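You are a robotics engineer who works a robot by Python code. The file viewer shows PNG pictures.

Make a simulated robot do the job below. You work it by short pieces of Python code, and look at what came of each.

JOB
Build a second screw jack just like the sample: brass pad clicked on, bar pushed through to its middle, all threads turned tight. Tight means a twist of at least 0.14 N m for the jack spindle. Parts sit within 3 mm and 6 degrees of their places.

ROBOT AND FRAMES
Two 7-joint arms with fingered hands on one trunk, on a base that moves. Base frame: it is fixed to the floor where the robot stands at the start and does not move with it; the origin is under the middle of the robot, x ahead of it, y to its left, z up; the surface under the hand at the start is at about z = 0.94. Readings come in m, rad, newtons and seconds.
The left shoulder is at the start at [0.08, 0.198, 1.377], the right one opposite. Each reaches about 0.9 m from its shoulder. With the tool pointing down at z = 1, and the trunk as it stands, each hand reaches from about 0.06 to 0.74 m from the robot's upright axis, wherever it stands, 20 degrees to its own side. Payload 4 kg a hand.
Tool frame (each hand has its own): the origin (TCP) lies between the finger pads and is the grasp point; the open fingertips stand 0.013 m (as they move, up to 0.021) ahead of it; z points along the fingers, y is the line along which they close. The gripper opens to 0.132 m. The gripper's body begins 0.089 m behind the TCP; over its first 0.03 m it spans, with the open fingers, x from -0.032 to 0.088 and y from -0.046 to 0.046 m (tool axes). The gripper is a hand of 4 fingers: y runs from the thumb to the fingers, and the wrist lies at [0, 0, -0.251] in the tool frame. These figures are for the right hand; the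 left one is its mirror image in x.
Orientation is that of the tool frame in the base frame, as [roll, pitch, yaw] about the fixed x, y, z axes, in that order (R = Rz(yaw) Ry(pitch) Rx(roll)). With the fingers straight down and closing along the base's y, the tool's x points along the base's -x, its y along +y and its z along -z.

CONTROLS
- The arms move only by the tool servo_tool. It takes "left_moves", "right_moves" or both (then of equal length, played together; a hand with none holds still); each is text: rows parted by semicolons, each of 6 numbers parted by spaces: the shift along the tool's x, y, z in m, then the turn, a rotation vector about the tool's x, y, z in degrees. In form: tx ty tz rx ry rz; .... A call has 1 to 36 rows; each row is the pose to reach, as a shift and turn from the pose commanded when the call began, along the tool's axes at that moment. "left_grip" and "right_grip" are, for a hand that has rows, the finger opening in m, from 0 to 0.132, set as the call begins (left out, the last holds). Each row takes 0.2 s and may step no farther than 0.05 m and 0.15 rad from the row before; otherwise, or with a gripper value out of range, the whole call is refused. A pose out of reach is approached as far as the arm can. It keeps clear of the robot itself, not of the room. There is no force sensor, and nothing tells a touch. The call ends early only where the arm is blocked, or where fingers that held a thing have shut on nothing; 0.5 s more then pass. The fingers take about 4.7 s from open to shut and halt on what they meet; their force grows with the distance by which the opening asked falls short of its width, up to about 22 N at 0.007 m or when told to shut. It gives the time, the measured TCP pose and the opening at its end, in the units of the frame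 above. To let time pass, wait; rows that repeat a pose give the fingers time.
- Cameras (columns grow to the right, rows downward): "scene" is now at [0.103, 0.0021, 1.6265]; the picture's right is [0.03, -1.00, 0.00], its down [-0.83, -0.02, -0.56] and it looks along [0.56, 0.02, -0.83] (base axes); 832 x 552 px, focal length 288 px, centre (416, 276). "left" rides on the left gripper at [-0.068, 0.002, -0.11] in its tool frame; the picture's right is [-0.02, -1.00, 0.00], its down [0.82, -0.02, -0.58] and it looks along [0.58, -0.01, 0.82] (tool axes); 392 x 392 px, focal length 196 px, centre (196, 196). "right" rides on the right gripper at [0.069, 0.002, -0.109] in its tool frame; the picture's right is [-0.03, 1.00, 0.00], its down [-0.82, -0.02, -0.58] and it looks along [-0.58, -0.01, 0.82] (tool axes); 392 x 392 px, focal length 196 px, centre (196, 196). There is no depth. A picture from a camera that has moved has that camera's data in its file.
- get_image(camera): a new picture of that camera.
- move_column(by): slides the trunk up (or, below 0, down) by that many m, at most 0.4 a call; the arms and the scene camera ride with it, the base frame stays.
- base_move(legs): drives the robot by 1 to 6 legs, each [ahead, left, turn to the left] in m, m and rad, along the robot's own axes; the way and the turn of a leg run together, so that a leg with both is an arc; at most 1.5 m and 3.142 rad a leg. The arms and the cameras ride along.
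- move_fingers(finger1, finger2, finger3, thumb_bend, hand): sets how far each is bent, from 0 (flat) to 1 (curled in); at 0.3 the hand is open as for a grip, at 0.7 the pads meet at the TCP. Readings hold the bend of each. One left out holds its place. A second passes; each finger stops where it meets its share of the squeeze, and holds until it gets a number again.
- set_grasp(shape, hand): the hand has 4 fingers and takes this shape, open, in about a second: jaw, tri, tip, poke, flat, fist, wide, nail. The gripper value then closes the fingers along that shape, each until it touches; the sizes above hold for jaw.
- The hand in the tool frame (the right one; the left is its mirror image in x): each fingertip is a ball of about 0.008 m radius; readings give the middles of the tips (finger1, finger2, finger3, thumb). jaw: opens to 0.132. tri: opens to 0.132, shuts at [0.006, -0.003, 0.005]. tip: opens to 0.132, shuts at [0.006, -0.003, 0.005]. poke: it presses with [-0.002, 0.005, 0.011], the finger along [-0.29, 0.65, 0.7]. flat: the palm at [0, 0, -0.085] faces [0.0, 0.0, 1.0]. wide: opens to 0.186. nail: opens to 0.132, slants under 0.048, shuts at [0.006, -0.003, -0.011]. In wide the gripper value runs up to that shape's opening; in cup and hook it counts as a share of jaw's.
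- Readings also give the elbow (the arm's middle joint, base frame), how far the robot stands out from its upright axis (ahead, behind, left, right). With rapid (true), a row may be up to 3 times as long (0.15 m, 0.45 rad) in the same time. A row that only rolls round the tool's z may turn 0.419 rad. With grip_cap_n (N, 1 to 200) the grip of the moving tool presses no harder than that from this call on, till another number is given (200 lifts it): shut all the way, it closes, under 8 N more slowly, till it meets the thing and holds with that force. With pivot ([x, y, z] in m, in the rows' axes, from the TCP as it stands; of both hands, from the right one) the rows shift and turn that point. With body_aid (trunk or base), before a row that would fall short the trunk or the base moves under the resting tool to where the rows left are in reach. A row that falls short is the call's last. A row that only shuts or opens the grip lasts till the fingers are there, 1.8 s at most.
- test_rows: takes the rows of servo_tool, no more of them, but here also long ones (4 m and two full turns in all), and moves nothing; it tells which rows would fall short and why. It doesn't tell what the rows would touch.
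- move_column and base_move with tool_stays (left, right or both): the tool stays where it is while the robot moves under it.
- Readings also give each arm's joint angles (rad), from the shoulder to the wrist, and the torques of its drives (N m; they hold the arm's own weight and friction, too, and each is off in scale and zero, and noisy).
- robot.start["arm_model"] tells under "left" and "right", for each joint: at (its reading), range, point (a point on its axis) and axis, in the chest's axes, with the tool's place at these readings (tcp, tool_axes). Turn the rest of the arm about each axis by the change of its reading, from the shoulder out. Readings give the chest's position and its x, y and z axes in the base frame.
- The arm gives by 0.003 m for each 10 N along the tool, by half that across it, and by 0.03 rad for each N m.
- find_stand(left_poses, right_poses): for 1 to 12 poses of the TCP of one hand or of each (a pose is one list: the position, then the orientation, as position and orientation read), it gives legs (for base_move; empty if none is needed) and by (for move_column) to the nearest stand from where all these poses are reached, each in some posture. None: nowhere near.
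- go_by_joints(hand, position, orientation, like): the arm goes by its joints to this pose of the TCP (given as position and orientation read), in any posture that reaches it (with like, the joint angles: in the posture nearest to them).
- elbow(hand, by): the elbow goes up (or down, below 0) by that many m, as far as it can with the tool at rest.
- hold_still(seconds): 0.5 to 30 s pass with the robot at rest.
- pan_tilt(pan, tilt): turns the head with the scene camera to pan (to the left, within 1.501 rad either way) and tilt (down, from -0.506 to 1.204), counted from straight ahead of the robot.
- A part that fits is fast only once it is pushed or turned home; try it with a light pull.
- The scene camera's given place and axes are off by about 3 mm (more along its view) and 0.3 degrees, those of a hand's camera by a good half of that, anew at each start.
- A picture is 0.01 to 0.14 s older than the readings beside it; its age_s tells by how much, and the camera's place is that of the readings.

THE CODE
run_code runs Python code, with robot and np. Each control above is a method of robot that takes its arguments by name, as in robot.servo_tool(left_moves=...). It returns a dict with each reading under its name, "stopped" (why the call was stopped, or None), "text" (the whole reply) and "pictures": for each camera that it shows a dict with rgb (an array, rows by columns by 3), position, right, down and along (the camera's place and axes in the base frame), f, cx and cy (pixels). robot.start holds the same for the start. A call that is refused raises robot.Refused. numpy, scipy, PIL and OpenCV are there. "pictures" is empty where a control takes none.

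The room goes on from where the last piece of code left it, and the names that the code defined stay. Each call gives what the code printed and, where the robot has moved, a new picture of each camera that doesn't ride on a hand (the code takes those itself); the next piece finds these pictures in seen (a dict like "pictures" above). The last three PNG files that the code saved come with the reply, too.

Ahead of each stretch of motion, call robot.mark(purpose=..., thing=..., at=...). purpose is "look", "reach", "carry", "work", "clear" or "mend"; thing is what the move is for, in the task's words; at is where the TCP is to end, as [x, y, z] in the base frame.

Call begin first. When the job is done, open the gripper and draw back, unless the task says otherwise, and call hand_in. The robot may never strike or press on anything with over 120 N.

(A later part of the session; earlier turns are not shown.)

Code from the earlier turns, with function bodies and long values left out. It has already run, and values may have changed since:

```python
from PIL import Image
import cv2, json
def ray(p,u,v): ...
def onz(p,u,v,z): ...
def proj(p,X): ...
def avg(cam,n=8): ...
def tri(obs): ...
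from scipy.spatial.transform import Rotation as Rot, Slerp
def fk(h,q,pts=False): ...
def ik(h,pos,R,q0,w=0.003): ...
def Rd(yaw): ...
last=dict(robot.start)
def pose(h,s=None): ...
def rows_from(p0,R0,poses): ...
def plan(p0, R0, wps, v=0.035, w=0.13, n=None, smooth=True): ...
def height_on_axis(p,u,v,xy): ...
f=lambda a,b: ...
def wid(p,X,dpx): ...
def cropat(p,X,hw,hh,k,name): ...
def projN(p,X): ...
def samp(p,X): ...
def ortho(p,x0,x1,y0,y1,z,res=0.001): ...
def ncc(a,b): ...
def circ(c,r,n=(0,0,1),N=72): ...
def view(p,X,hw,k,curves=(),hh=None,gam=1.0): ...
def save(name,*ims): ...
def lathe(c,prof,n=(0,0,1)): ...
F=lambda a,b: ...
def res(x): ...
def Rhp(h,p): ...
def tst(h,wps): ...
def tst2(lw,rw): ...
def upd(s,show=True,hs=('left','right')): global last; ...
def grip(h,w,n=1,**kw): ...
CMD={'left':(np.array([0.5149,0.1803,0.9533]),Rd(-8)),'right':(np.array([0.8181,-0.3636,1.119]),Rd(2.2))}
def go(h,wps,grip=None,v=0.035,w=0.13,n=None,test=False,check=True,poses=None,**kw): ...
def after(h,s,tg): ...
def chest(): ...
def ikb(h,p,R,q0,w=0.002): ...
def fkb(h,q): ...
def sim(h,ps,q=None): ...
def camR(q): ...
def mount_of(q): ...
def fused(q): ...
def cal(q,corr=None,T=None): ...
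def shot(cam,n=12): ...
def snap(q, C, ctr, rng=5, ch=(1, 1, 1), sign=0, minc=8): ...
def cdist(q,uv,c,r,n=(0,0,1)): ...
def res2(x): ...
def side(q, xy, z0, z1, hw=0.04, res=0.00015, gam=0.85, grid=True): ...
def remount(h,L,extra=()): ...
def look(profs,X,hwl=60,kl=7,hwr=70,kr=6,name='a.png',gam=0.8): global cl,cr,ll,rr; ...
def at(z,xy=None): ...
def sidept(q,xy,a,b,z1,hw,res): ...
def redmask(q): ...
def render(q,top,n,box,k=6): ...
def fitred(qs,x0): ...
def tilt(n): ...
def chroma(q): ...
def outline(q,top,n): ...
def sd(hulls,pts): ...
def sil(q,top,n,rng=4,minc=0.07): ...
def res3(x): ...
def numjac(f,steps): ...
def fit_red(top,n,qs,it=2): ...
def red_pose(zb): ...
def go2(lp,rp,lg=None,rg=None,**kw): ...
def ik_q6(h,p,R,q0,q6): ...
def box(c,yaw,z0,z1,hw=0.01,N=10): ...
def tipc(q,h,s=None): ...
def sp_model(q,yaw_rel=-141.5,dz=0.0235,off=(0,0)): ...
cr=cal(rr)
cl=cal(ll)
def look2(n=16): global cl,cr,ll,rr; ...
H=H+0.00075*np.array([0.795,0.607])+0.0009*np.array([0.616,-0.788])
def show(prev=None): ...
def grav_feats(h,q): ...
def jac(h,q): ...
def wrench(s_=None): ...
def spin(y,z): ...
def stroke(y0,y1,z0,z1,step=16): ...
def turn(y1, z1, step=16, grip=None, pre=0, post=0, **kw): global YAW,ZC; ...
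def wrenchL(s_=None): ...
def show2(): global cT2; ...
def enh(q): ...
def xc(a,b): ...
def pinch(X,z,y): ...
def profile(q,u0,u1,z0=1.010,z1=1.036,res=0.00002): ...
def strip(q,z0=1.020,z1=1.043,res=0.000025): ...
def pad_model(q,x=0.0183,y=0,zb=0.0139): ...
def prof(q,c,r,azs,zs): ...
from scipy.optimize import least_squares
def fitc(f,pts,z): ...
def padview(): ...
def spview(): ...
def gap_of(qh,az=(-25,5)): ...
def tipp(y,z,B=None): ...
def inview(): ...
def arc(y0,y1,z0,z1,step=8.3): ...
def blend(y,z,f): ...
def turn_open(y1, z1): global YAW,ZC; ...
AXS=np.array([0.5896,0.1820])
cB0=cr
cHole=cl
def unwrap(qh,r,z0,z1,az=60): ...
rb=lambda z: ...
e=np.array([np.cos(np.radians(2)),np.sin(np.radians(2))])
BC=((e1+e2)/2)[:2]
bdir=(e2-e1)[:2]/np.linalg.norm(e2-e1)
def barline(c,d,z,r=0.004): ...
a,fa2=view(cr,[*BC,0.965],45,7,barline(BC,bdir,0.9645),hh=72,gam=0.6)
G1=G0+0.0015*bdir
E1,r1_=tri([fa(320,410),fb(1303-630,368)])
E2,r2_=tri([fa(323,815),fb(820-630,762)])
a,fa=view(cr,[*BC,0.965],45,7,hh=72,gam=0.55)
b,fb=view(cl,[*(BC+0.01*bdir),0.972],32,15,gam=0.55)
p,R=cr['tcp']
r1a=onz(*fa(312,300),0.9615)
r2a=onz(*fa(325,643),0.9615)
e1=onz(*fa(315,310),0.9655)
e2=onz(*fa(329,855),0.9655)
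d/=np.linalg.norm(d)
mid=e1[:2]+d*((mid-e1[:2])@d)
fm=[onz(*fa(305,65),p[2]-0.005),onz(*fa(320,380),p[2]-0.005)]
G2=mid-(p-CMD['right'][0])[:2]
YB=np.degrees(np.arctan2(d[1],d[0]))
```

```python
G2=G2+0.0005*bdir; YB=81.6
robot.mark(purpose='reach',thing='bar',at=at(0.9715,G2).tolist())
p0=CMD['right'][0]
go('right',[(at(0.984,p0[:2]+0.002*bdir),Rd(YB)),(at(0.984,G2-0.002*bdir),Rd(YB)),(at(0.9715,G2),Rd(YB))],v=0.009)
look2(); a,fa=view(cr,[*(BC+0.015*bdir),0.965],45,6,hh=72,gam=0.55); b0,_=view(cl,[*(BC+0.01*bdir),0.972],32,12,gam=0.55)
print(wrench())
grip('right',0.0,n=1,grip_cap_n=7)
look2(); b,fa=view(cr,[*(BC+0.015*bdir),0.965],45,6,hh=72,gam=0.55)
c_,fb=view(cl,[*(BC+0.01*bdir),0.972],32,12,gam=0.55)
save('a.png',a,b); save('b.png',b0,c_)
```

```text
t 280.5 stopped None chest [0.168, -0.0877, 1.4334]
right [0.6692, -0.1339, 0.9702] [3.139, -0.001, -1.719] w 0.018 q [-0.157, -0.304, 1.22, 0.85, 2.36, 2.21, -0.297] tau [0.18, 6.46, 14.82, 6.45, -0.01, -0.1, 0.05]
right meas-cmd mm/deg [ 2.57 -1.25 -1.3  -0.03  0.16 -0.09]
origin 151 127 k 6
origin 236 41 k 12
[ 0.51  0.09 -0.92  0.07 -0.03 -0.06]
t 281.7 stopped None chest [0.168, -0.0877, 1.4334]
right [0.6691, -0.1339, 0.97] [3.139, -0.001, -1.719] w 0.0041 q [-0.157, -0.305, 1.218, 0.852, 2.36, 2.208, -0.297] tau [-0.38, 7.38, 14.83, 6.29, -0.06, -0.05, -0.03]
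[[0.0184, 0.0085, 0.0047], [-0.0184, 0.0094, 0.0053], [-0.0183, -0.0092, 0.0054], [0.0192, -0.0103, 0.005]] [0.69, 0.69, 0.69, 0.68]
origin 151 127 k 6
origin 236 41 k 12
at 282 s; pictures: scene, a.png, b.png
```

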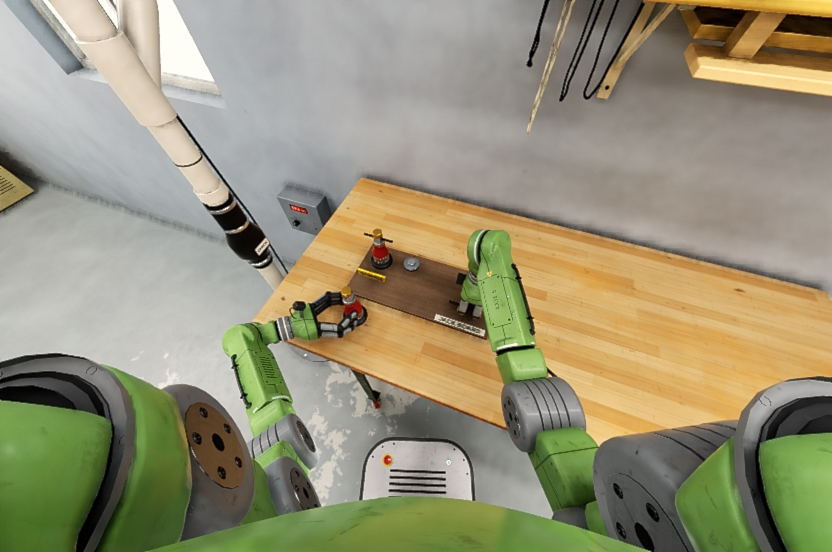

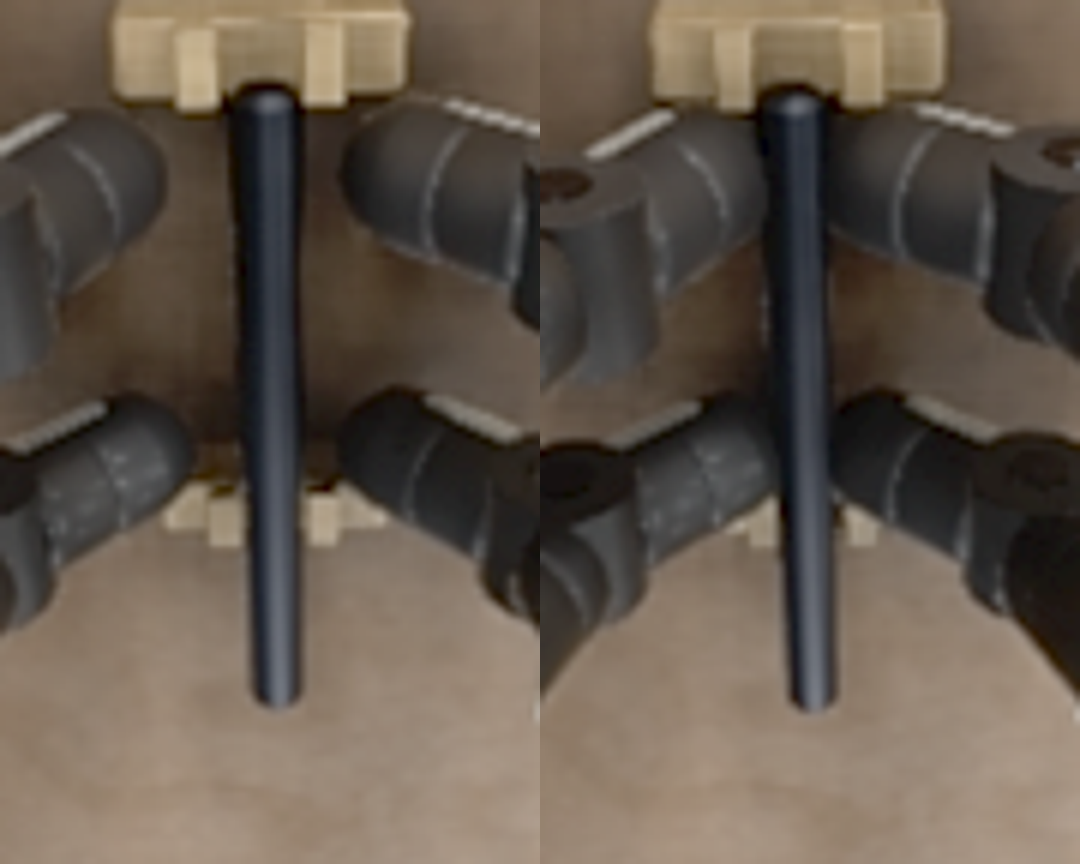

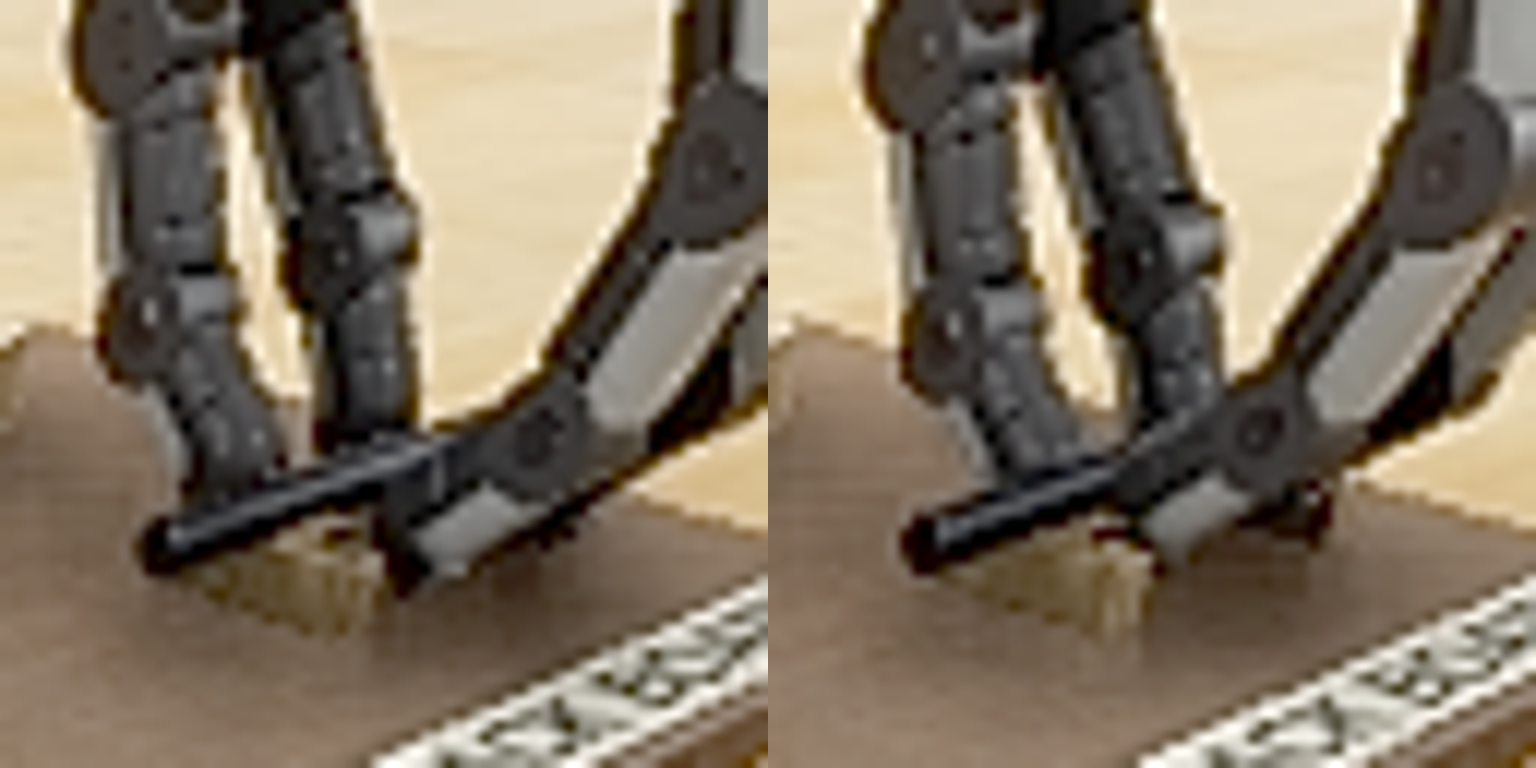

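```python
cB1=cr
robot.mark(purpose='carry',thing='bar',at=at(1.056,AXS+0.082*e).tolist())
go('right',[(at(0.9715+0.03,G2),Rd(YB))],n=5)
look2(24); cB2=cr
def crop(q,gam=0.55): return np.array(Image.fromarray((255*(q['rgb'][127:271,151:241]/255.)**gam).astype(np.uint8)).resize((540,864),Image.BICUBIC))
c_,fb=view(cl,[*(BC+0.01*bdir),0.995],32,12,gam=0.55)
save('a.png',crop(cB1),crop(cB2),c_); print(last['right_fingertips'],wrench())
```

```text
t 283.2 stopped None chest [0.168, -0.0877, 1.4334]
right [0.6688, -0.1321, 1.0021] [3.139, -0.001, -1.719] w 0.004 q [-0.157, -0.328, 1.311, 0.843, 2.295, 2.309, -0.361] tau [-0.75, 6.89, 14.8, 6.08, -0.14, 0.1, -0.08]
right meas-cmd mm/deg [ 2.17  0.55  0.6  -0.03  0.16 -0.09]
origin 240 25 k 12
[[0.0184, 0.0085, 0.0047], [-0.0184, 0.0094, 0.0053], [-0.0183, -0.0092, 0.0054], [0.0192, -0.0103, 0.005]] [-1.33 -0.35  0.39 -0.09 -0.02  0.07]
at 283 s; pictures: scene, a.png
```

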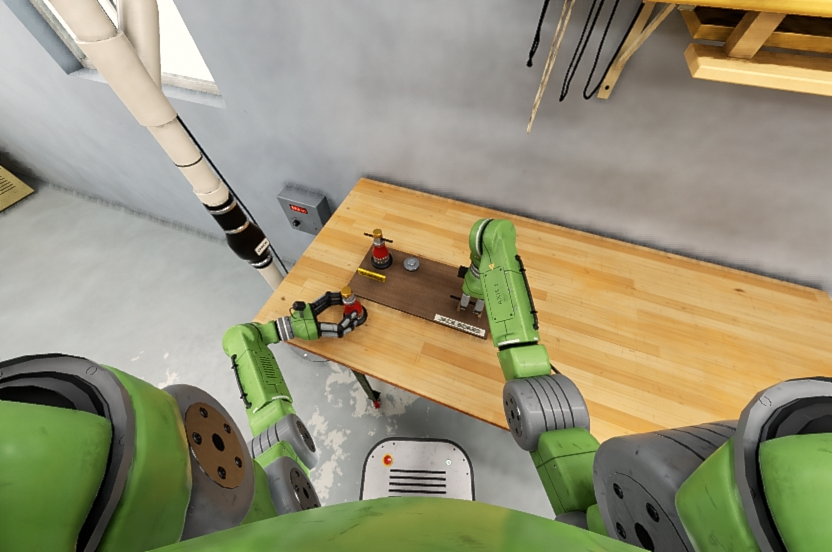

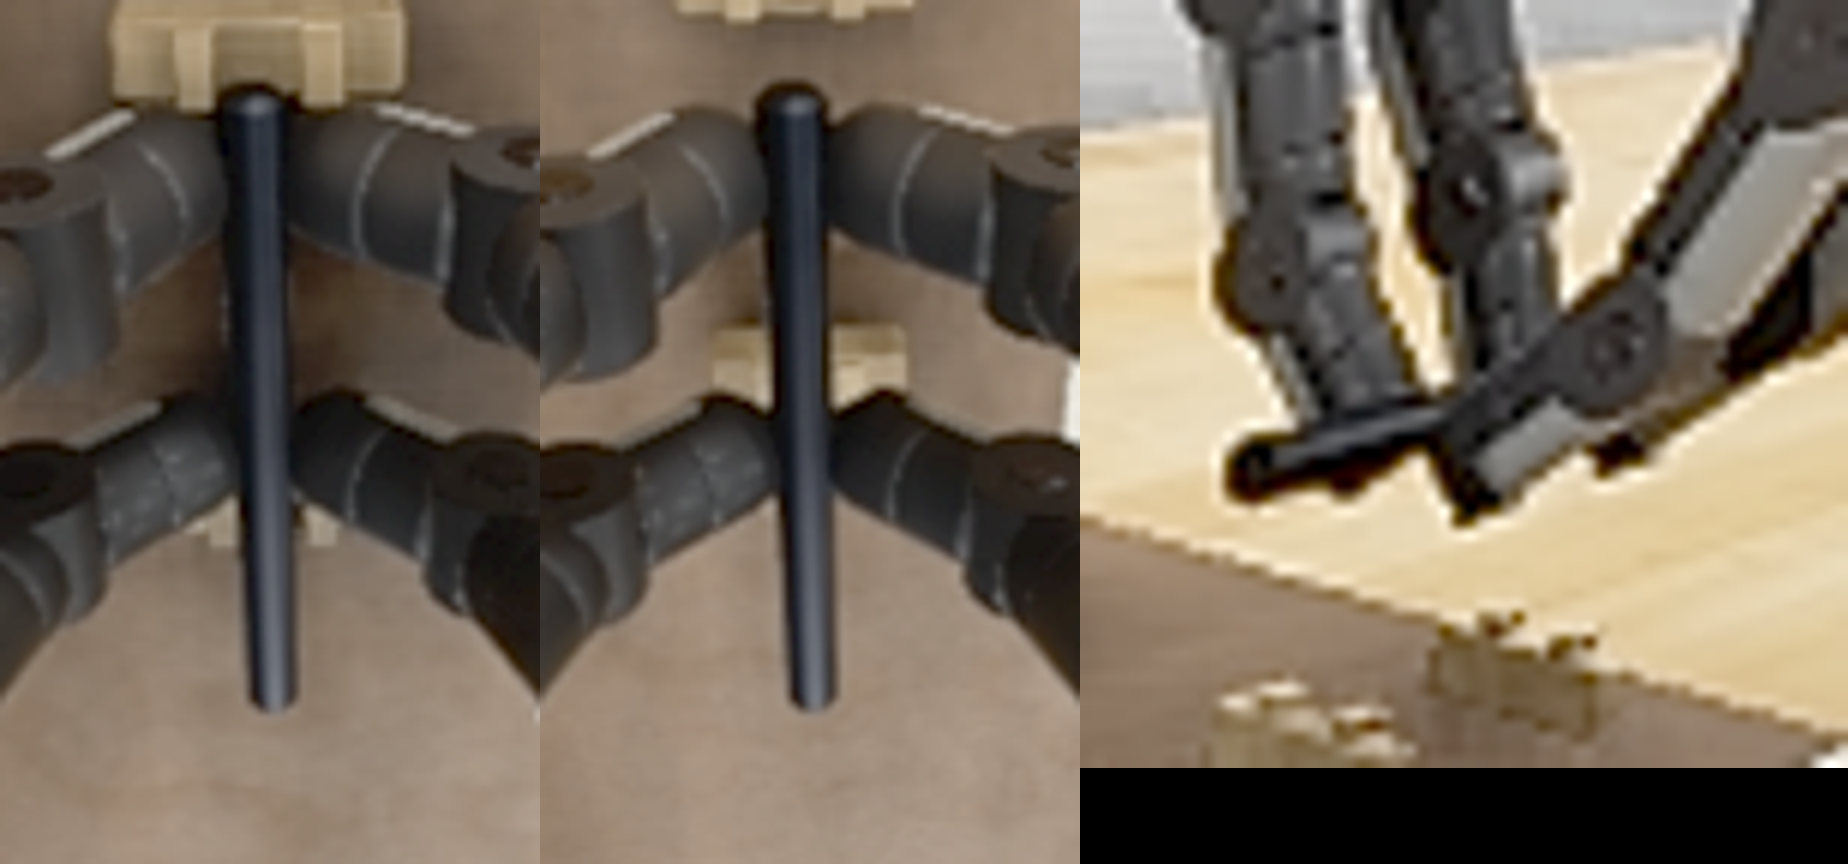

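```python
def bar_in_hand(q,a,b,zt=0.0055):
    p,R=q['tcp']; out=[]
    for u,v in (a,b):
        o,d=ray(q,u,v); o=R.T@(o-p); d=R.T@d; out.append(o+d*(zt-o[2])/d[2])
    return out
t1,t2=bar_in_hand(cB2,(151+(792-540)/6,127+98/6),(151+(813-540)/6,127+701/6))
dy=np.degrees(np.arctan2((t2-t1)[1],-(t2-t1)[0])); print(t1,t2,np.linalg.norm(t2-t1),'bar yaw in hand',dy)
cam=cHole['position'][:2]; dv=(H-cam)/np.linalg.norm(H-cam); ev=np.array([dv[1],-dv[0]]); D=np.linalg.norm(H-cam)
us=(np.array([1140,1361,1524])-980)*0.00007-0.024
def f(x):
    out=[]
    for k,u in zip((-135,-45,45),us):
        a=np.radians(x[0]+k); P=H+x[1]*ev+x[2]*np.array([np.cos(a),np.sin(a)])-cam; out.append(D*(P@ev)/(P@dv)-u)
    return out
sol=least_squares(f,[180,0,0.014]).x; print(sol)
AZ=sol[0]; HX=np.array([0.5900,0.1820])+(sol[1]+0.0003)*ev
TB=t2.copy()
def barp(s,z=1.0512,lat=0,az=None,pitch=0):
    # bar's leading tip s metres past the jack's axis (negative: short of it)
    az=AZ if az is None else az
    u=np.array([np.cos(np.radians(az)),np.sin(np.radians(az)),0]); n=np.array([-u[1],u[0],0])
    R=Rot.from_rotvec(-n*np.radians(pitch)).as_matrix()@Rd(az-dy); return (at(z,HX)+s*u+lat*n-R@TB,R)
tg=barp(-0.022); print(tg[0],HX)
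robot.mark(purpose='carry',thing='bar',at=barp(0.02)[0].tolist())
wps=[(at(1.04,[0.675,-0.04]),Rd(108)),(at(1.056,[0.69,0.11]),Rd(160)),barp(-0.03),tg]
go('right',wps,v=0.026,w=0.125)
look2(24)
def barview():
    p,R=cr['tcp']; X=p+R@TB
    a,fa=view(cr,X,40,9,hh=48,gam=0.6)
    b,fb=view(cl,[*(H+[0.012,0]),1.05],64,8,hh=50,gam=0.7)
    save('a.png',a,b); print(wrench(),last['right_fingertips']); return fa,fb
fa,fb=barview()
```

```text
[ 2.79956753e-02 -8.43775297e-05  5.50000000e-03] [-0.06350887 -0.00014563  0.0055    ] 0.09150456995129752 bar yaw in hand -0.03835336746060827
[1.79008630e+02 8.42305538e-04 1.35282768e-02]
[0.67459211 0.17971688 1.0567    ] [0.58909774 0.18129944]
t 287.5 stopped None chest [0.1687, -0.0868, 1.4279]
right [0.6742, 0.1782, 1.0569] [-3.141, -0.003, -0.016] w 0.0044 q [-0.67, 0.749, 0.653, 0.279, 2.443, 2.063, -1.401] tau [-0.28, 16.01, 15.01, 6.19, -0.06, 0.01, -0.02]
right meas-cmd mm/deg [-0.39 -1.52  0.2   0.03 -0.17  0.04]
origin 156 195 k 9
origin 111 8 k 8
[-0.24 -0.22  0.01 -0.02 -0.    0.01] [[0.0184, 0.0085, 0.0047], [-0.0184, 0.0094, 0.0053], [-0.0183, -0.0092, 0.0054], [0.0192, -0.0103, 0.005]]
at 288 s; pictures: scene, a.png
```

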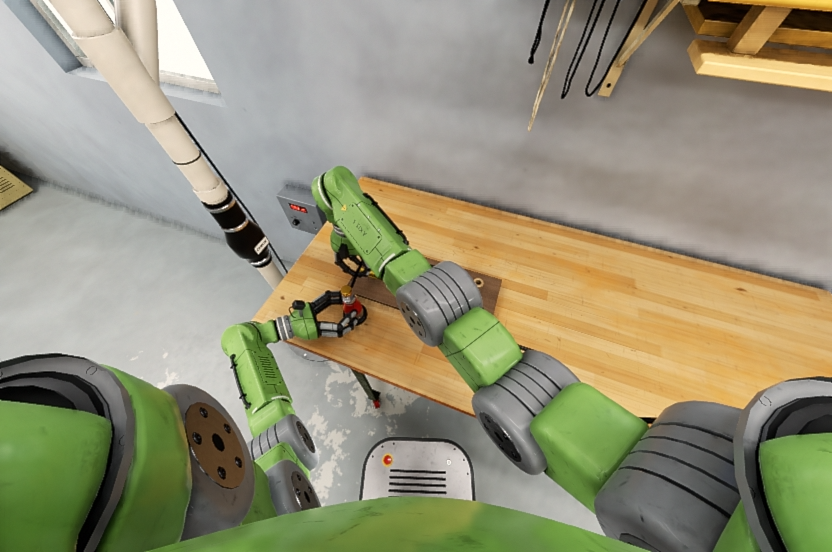

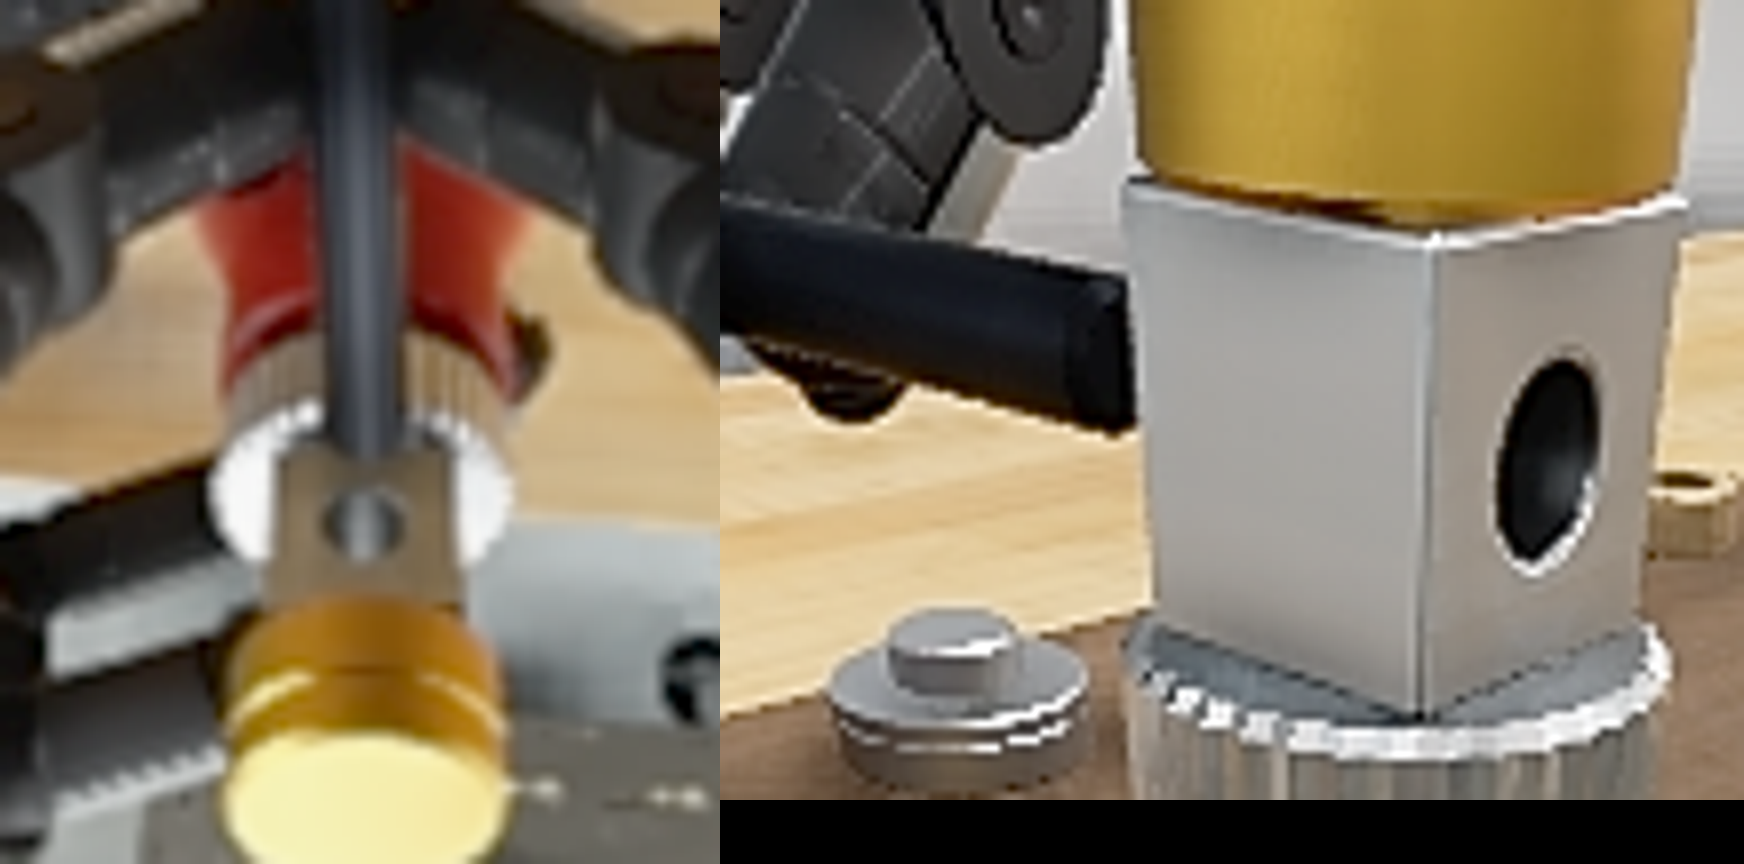

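```python
HL=H+sol[1]*ev; uA=np.array([np.cos(np.radians(AZ)),np.sin(np.radians(AZ)),0]); nA=np.array([-uA[1],uA[0],0])
def onplane(q,u,v):
    o,d=ray(q,u,v); X=o+d*((at(0,HL)-o)@nA)/(d@nA); return np.array([(X-at(0,HL))@uA,X[2]])
print('near hole',onplane(*fb(1551-720,461)))
for u,v in [(1110,350),(1000,(248+401)/2),(900,(230+370)/2),(750,(200+317)/2)]: print('bar',onplane(*fb(u-720,v)))
def barplane(q,s0=-0.08,s1=0.055,z0=1.03,z1=1.07,res=0.0001,gam=0.6):
    S,Zz=np.meshgrid(np.arange(s0,s1,res),np.arange(z1,z0,-res))
    G=at(0,HL)+S[...,None]*uA+Zz[...,None]*np.array([0,0,1.]); uv=(projN(q,G)-0.5).astype(np.float32)
    im=cv2.remap(q['rgb'],uv[...,0],uv[...,1],cv2.INTER_CUBIC); im=(255*(im/255.)**gam).astype(np.uint8)
    for z in np.arange(z0,z1,0.005):
        for s in np.arange(s0,s1,0.005): cv2.circle(im,(int(round((s-s0)/res)),int(round((z1-z)/res))),2,(0,255,255) if abs(s)<1e-6 or abs(z-1.05)<1e-6 else (0,255,0),-1)
    return im
save('b.png',barplane(cl))
```

```text
near hole [0.00845738 1.05071493]
bar [-0.02311756  1.05077719]
bar [-0.03273274  1.05068456]
bar [-0.042224    1.05066304]
bar [-0.05791111  1.05089597]
at 288 s; pictures: b.png
```

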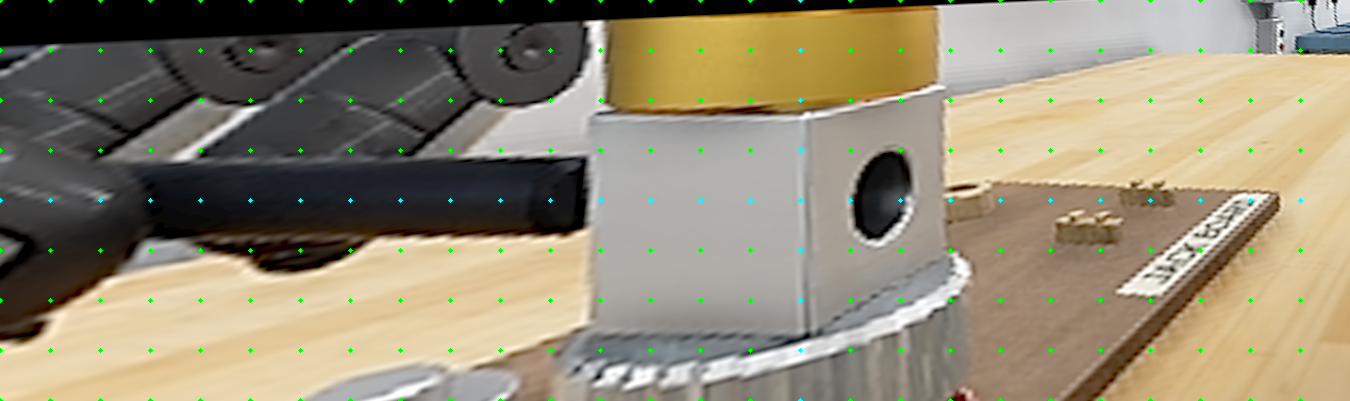

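```python
robot.mark(purpose='work',thing='bar',at=barp(0.022)[0].tolist())
go('right',[barp(-0.004,1.0511)],n=4)
look2(); fa,fb=barview(); save('b.png',barplane(cl))
```

```text
t 288.8 stopped None chest [0.1686, -0.0868, 1.4279]
right [0.6586, 0.1794, 1.0561] [3.141, 0.004, -0.017] w 0.0045 q [-0.691, 0.681, 0.724, 0.295, 2.424, 2.105, -1.403] tau [-0.54, 15.55, 15.08, 6.18, -0.01, 0.01, -0.01]
right meas-cmd mm/deg [ 2.01 -0.63 -0.5  -0.03  0.23 -0.02]
origin 156 195 k 9
origin 111 8 k 8
[-0.31  0.18 -0.17 -0.04 -0.02  0.  ] [[0.0184, 0.0085, 0.0047], [-0.0184, 0.0094, 0.0053], [-0.0183, -0.0092, 0.0054], [0.0192, -0.0103, 0.005]]
at 289 s; pictures: scene, a.png, b.png
```

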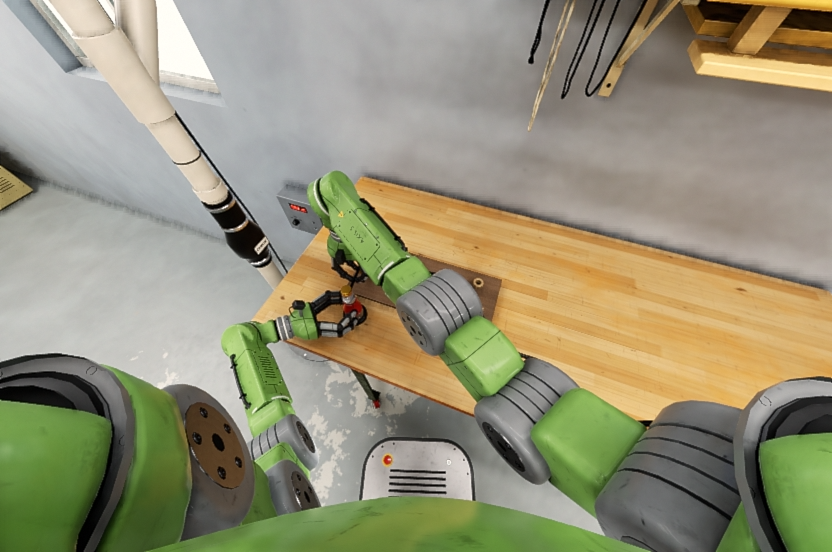

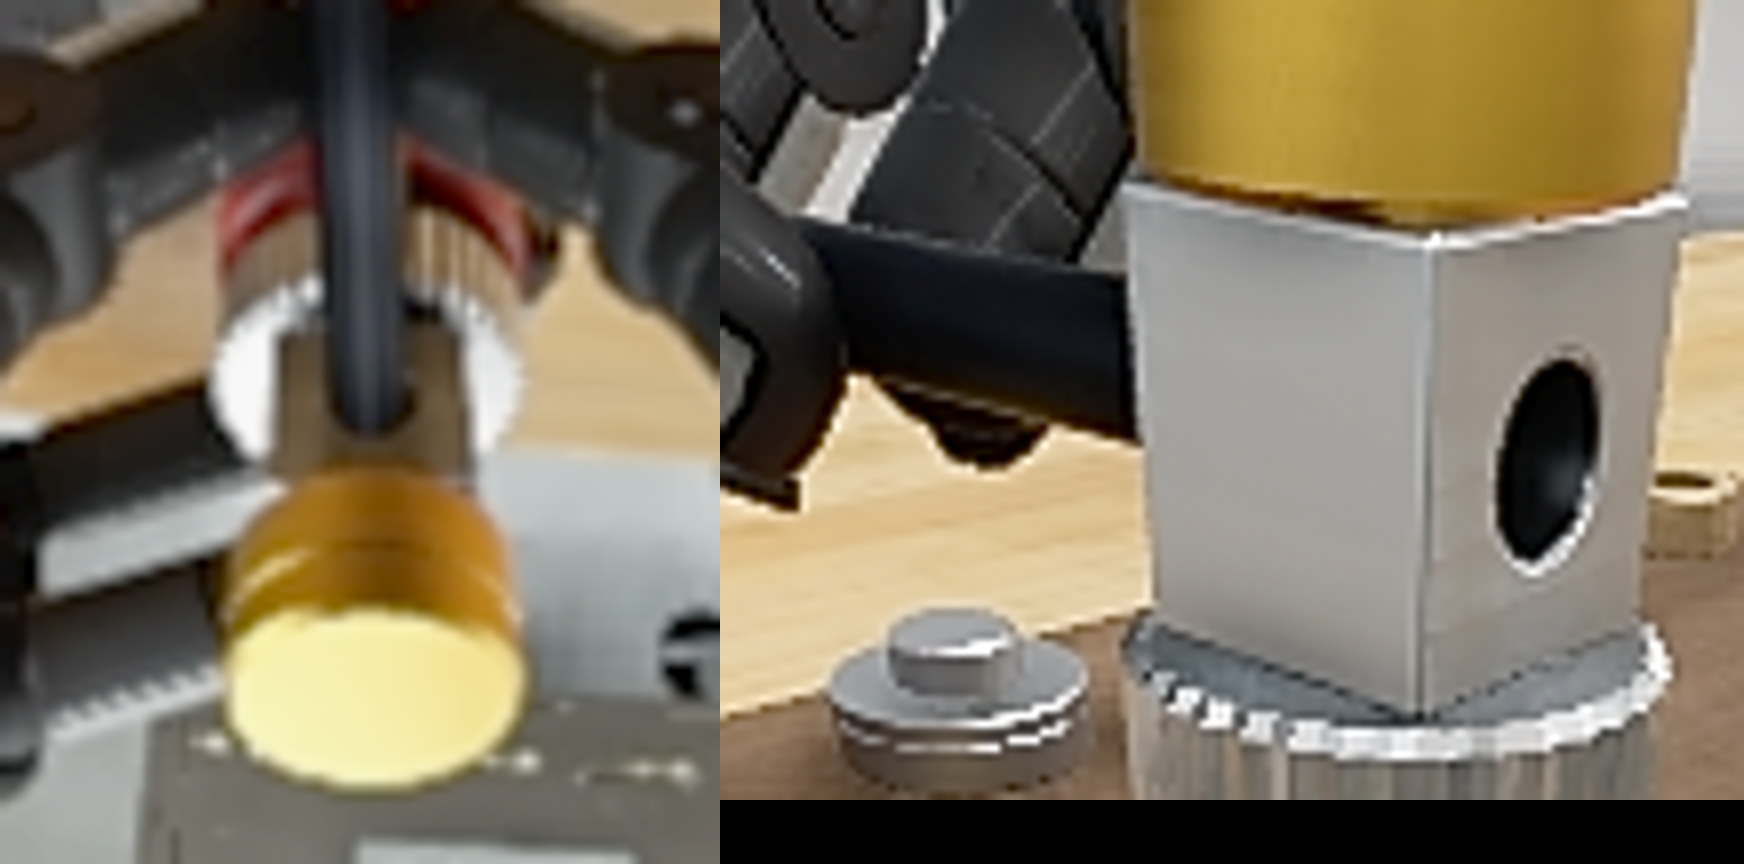

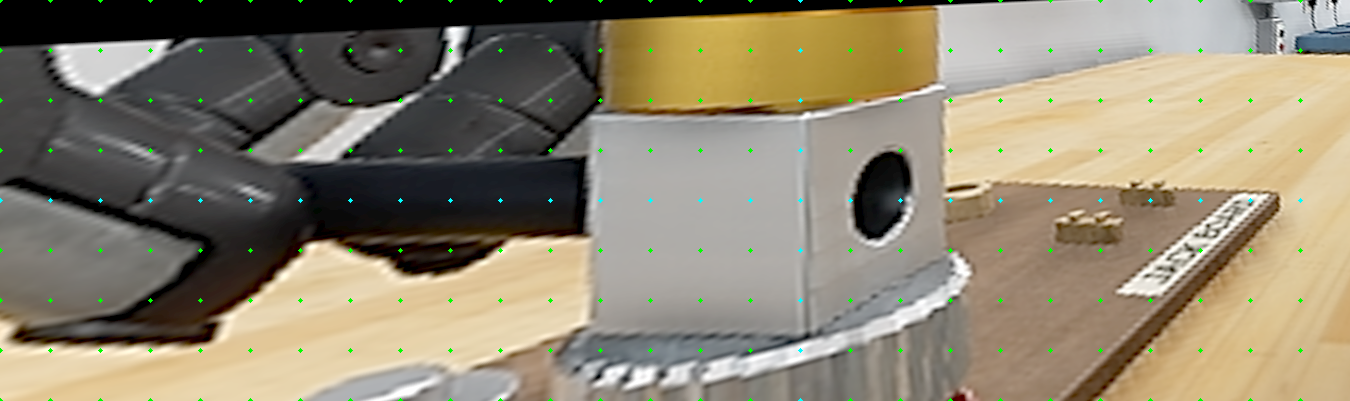

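```python
LAT=0.0003
go('right',[barp(0.022,1.0513,LAT)],n=5)
look2(); fa,fb=barview(); save('b.png',barplane(cl)); save('c.png',crop(cB2),crop(cr))
```

```text
t 290.3 stopped None chest [0.1685, -0.0869, 1.4279]
right [0.6309, 0.1799, 1.0553] [3.141, 0.004, -0.017] w 0.0047 q [-0.728, 0.56, 0.845, 0.332, 2.391, 2.159, -1.398] tau [-0.81, 14.12, 14.48, 5.93, 0.17, 0.12, -0.04]
right meas-cmd mm/deg [ 0.31 -0.28 -1.5  -0.03  0.23 -0.02]
origin 156 195 k 9
origin 111 8 k 8
[-0.85  0.45 -1.21 -0.02 -0.    0.03] [[0.0184, 0.0085, 0.0047], [-0.0184, 0.0094, 0.0053], [-0.0183, -0.0092, 0.0054], [0.0192, -0.0103, 0.005]]
at 290 s; pictures: scene, a.png, b.png, c.png
```

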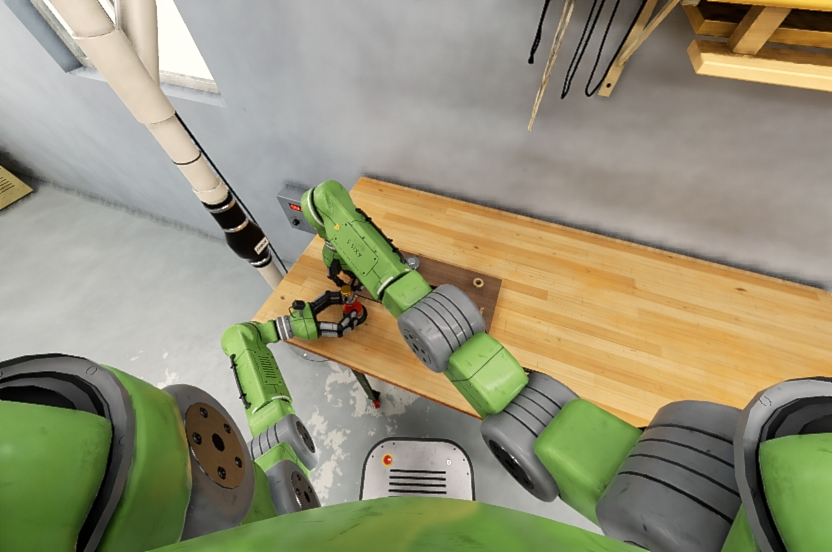

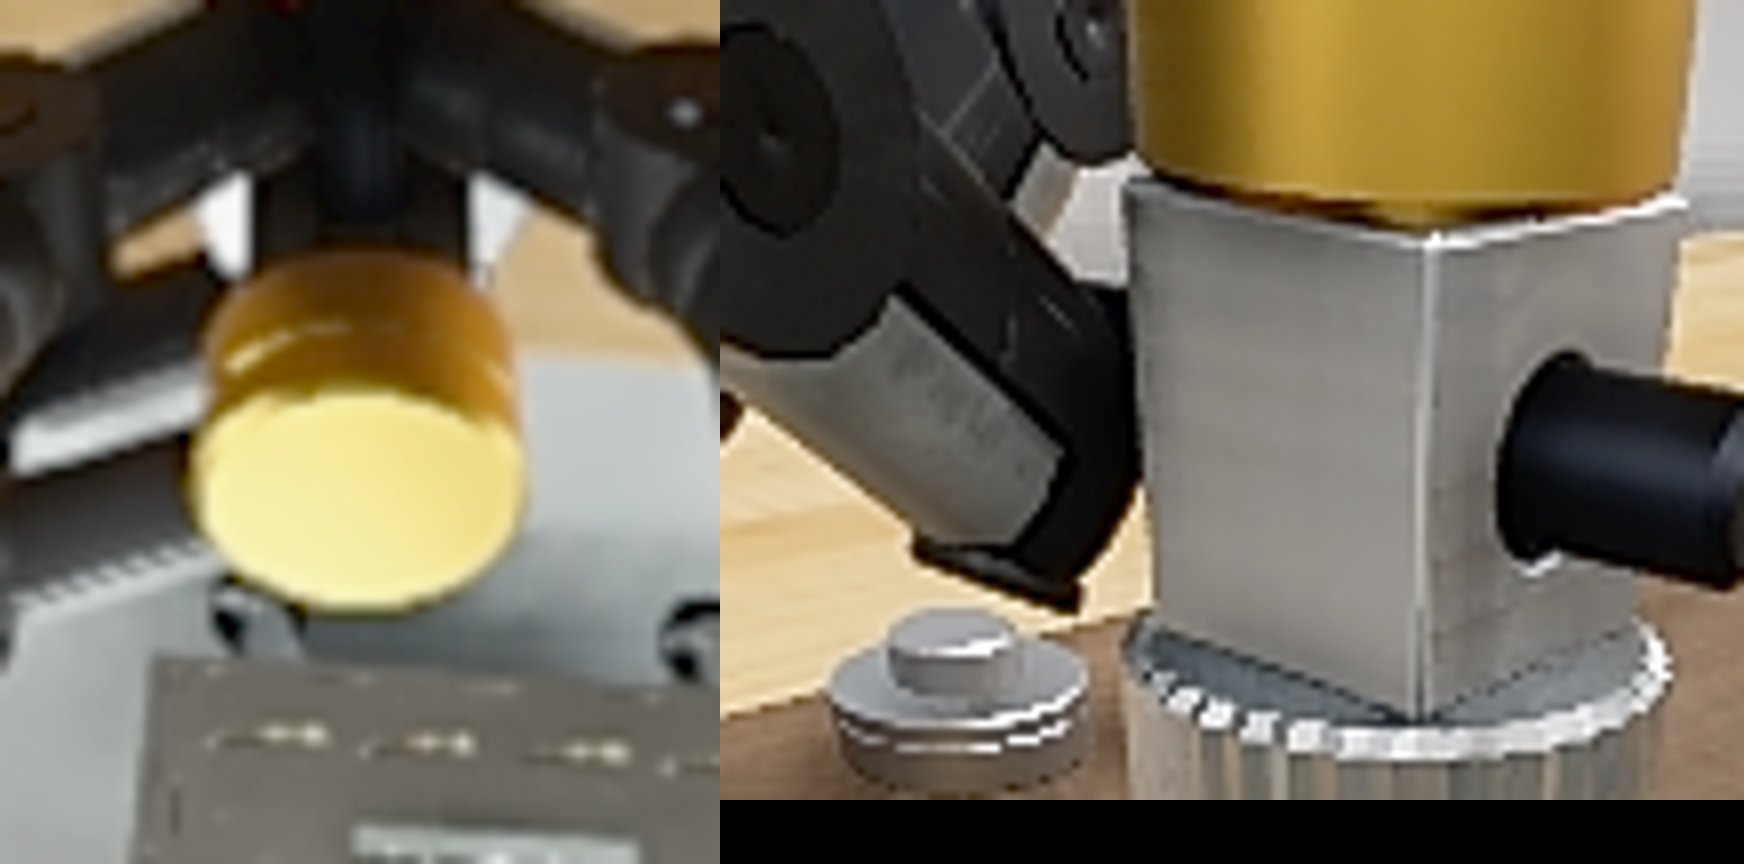

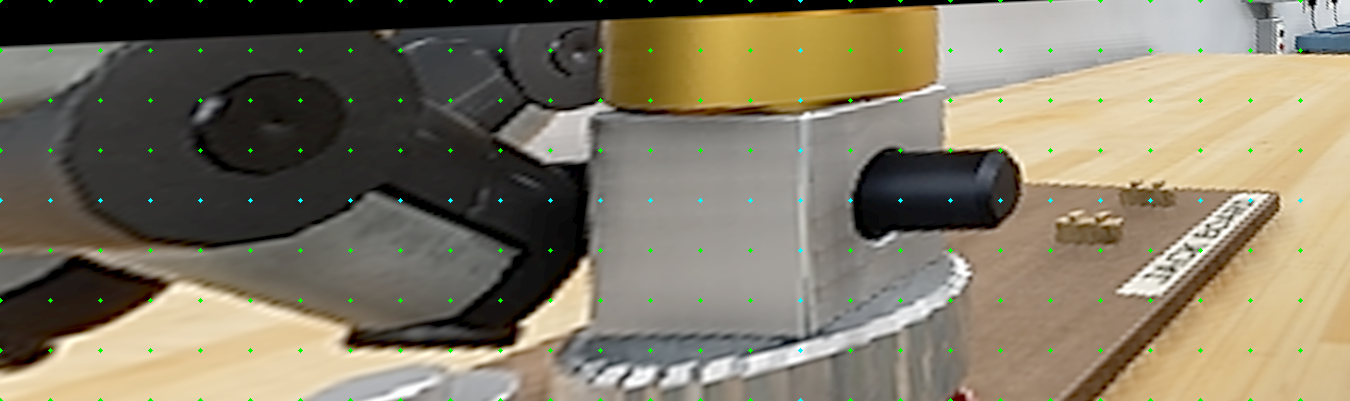

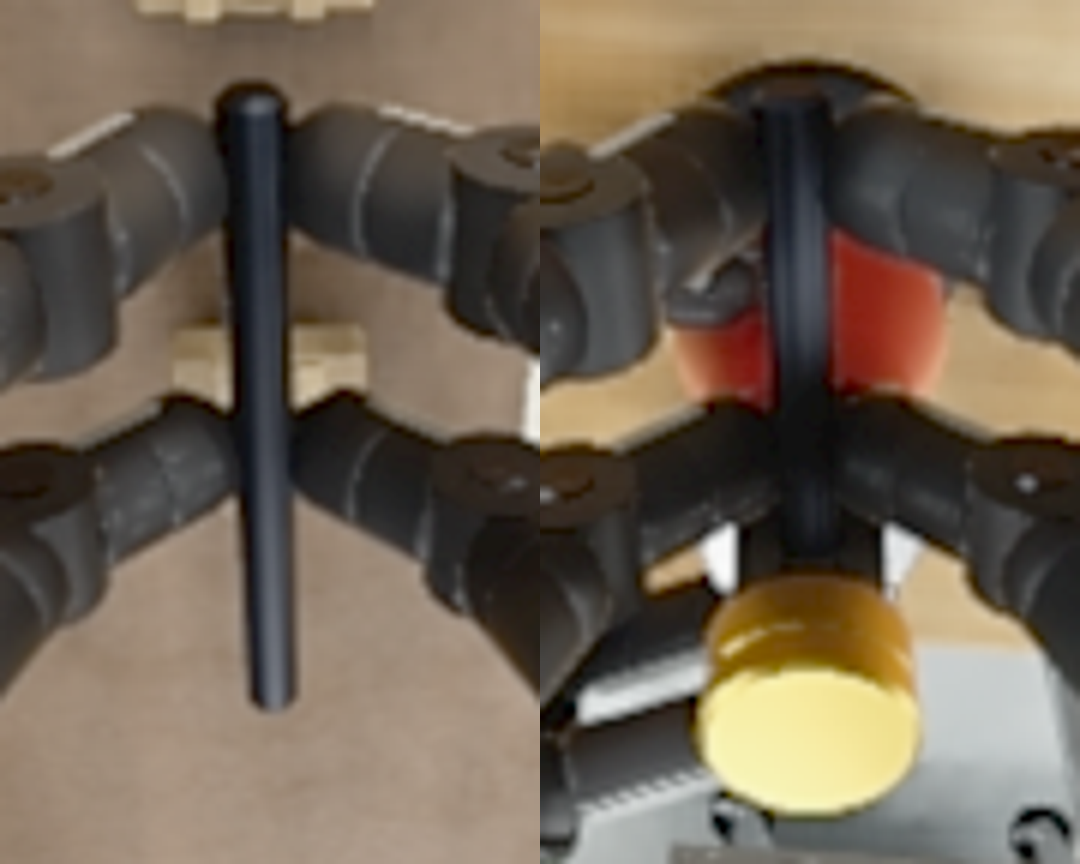

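```python
robot.mark(purpose='reach',thing='bar',at=barp(-0.003)[0].tolist())
go('right',None,poses=[barp(s,1.0513,LAT) for s in (0.022,0.022,0.017,0.008,0.0,-0.003)],grip=0.016)
look2(); fa,fb=barview(); save('b.png',barplane(cl)); cB3=cr
save('c.png',np.array(Image.fromarray((255*(cr['rgb'][127:291,141:251]/255.)**0.55).astype(np.uint8)).resize((660,984),Image.BICUBIC)))
```

```text
t 292.8 stopped None chest [0.1686, -0.0868, 1.4279]
right [0.6557, 0.1809, 1.0555] [3.141, 0.006, -0.017] w 0.0156 q [-0.695, 0.679, 0.723, 0.3, 2.423, 2.107, -1.401] tau [-0.75, 14.48, 15.39, 6.6, -0.08, -0.02, -0.01]
right meas-cmd mm/deg [ 0.11  1.15 -1.3  -0.03  0.34 -0.02]
origin 156 195 k 9
origin 111 8 k 8
[-0.4   0.11 -0.33 -0.05 -0.09  0.  ] [[0.0182, 0.0163, 0.004], [-0.0182, 0.0162, 0.0061], [-0.0182, -0.0165, 0.0046], [0.0185, -0.0165, 0.0045]]
at 293 s; pictures: scene, a.png, b.png, c.png
```

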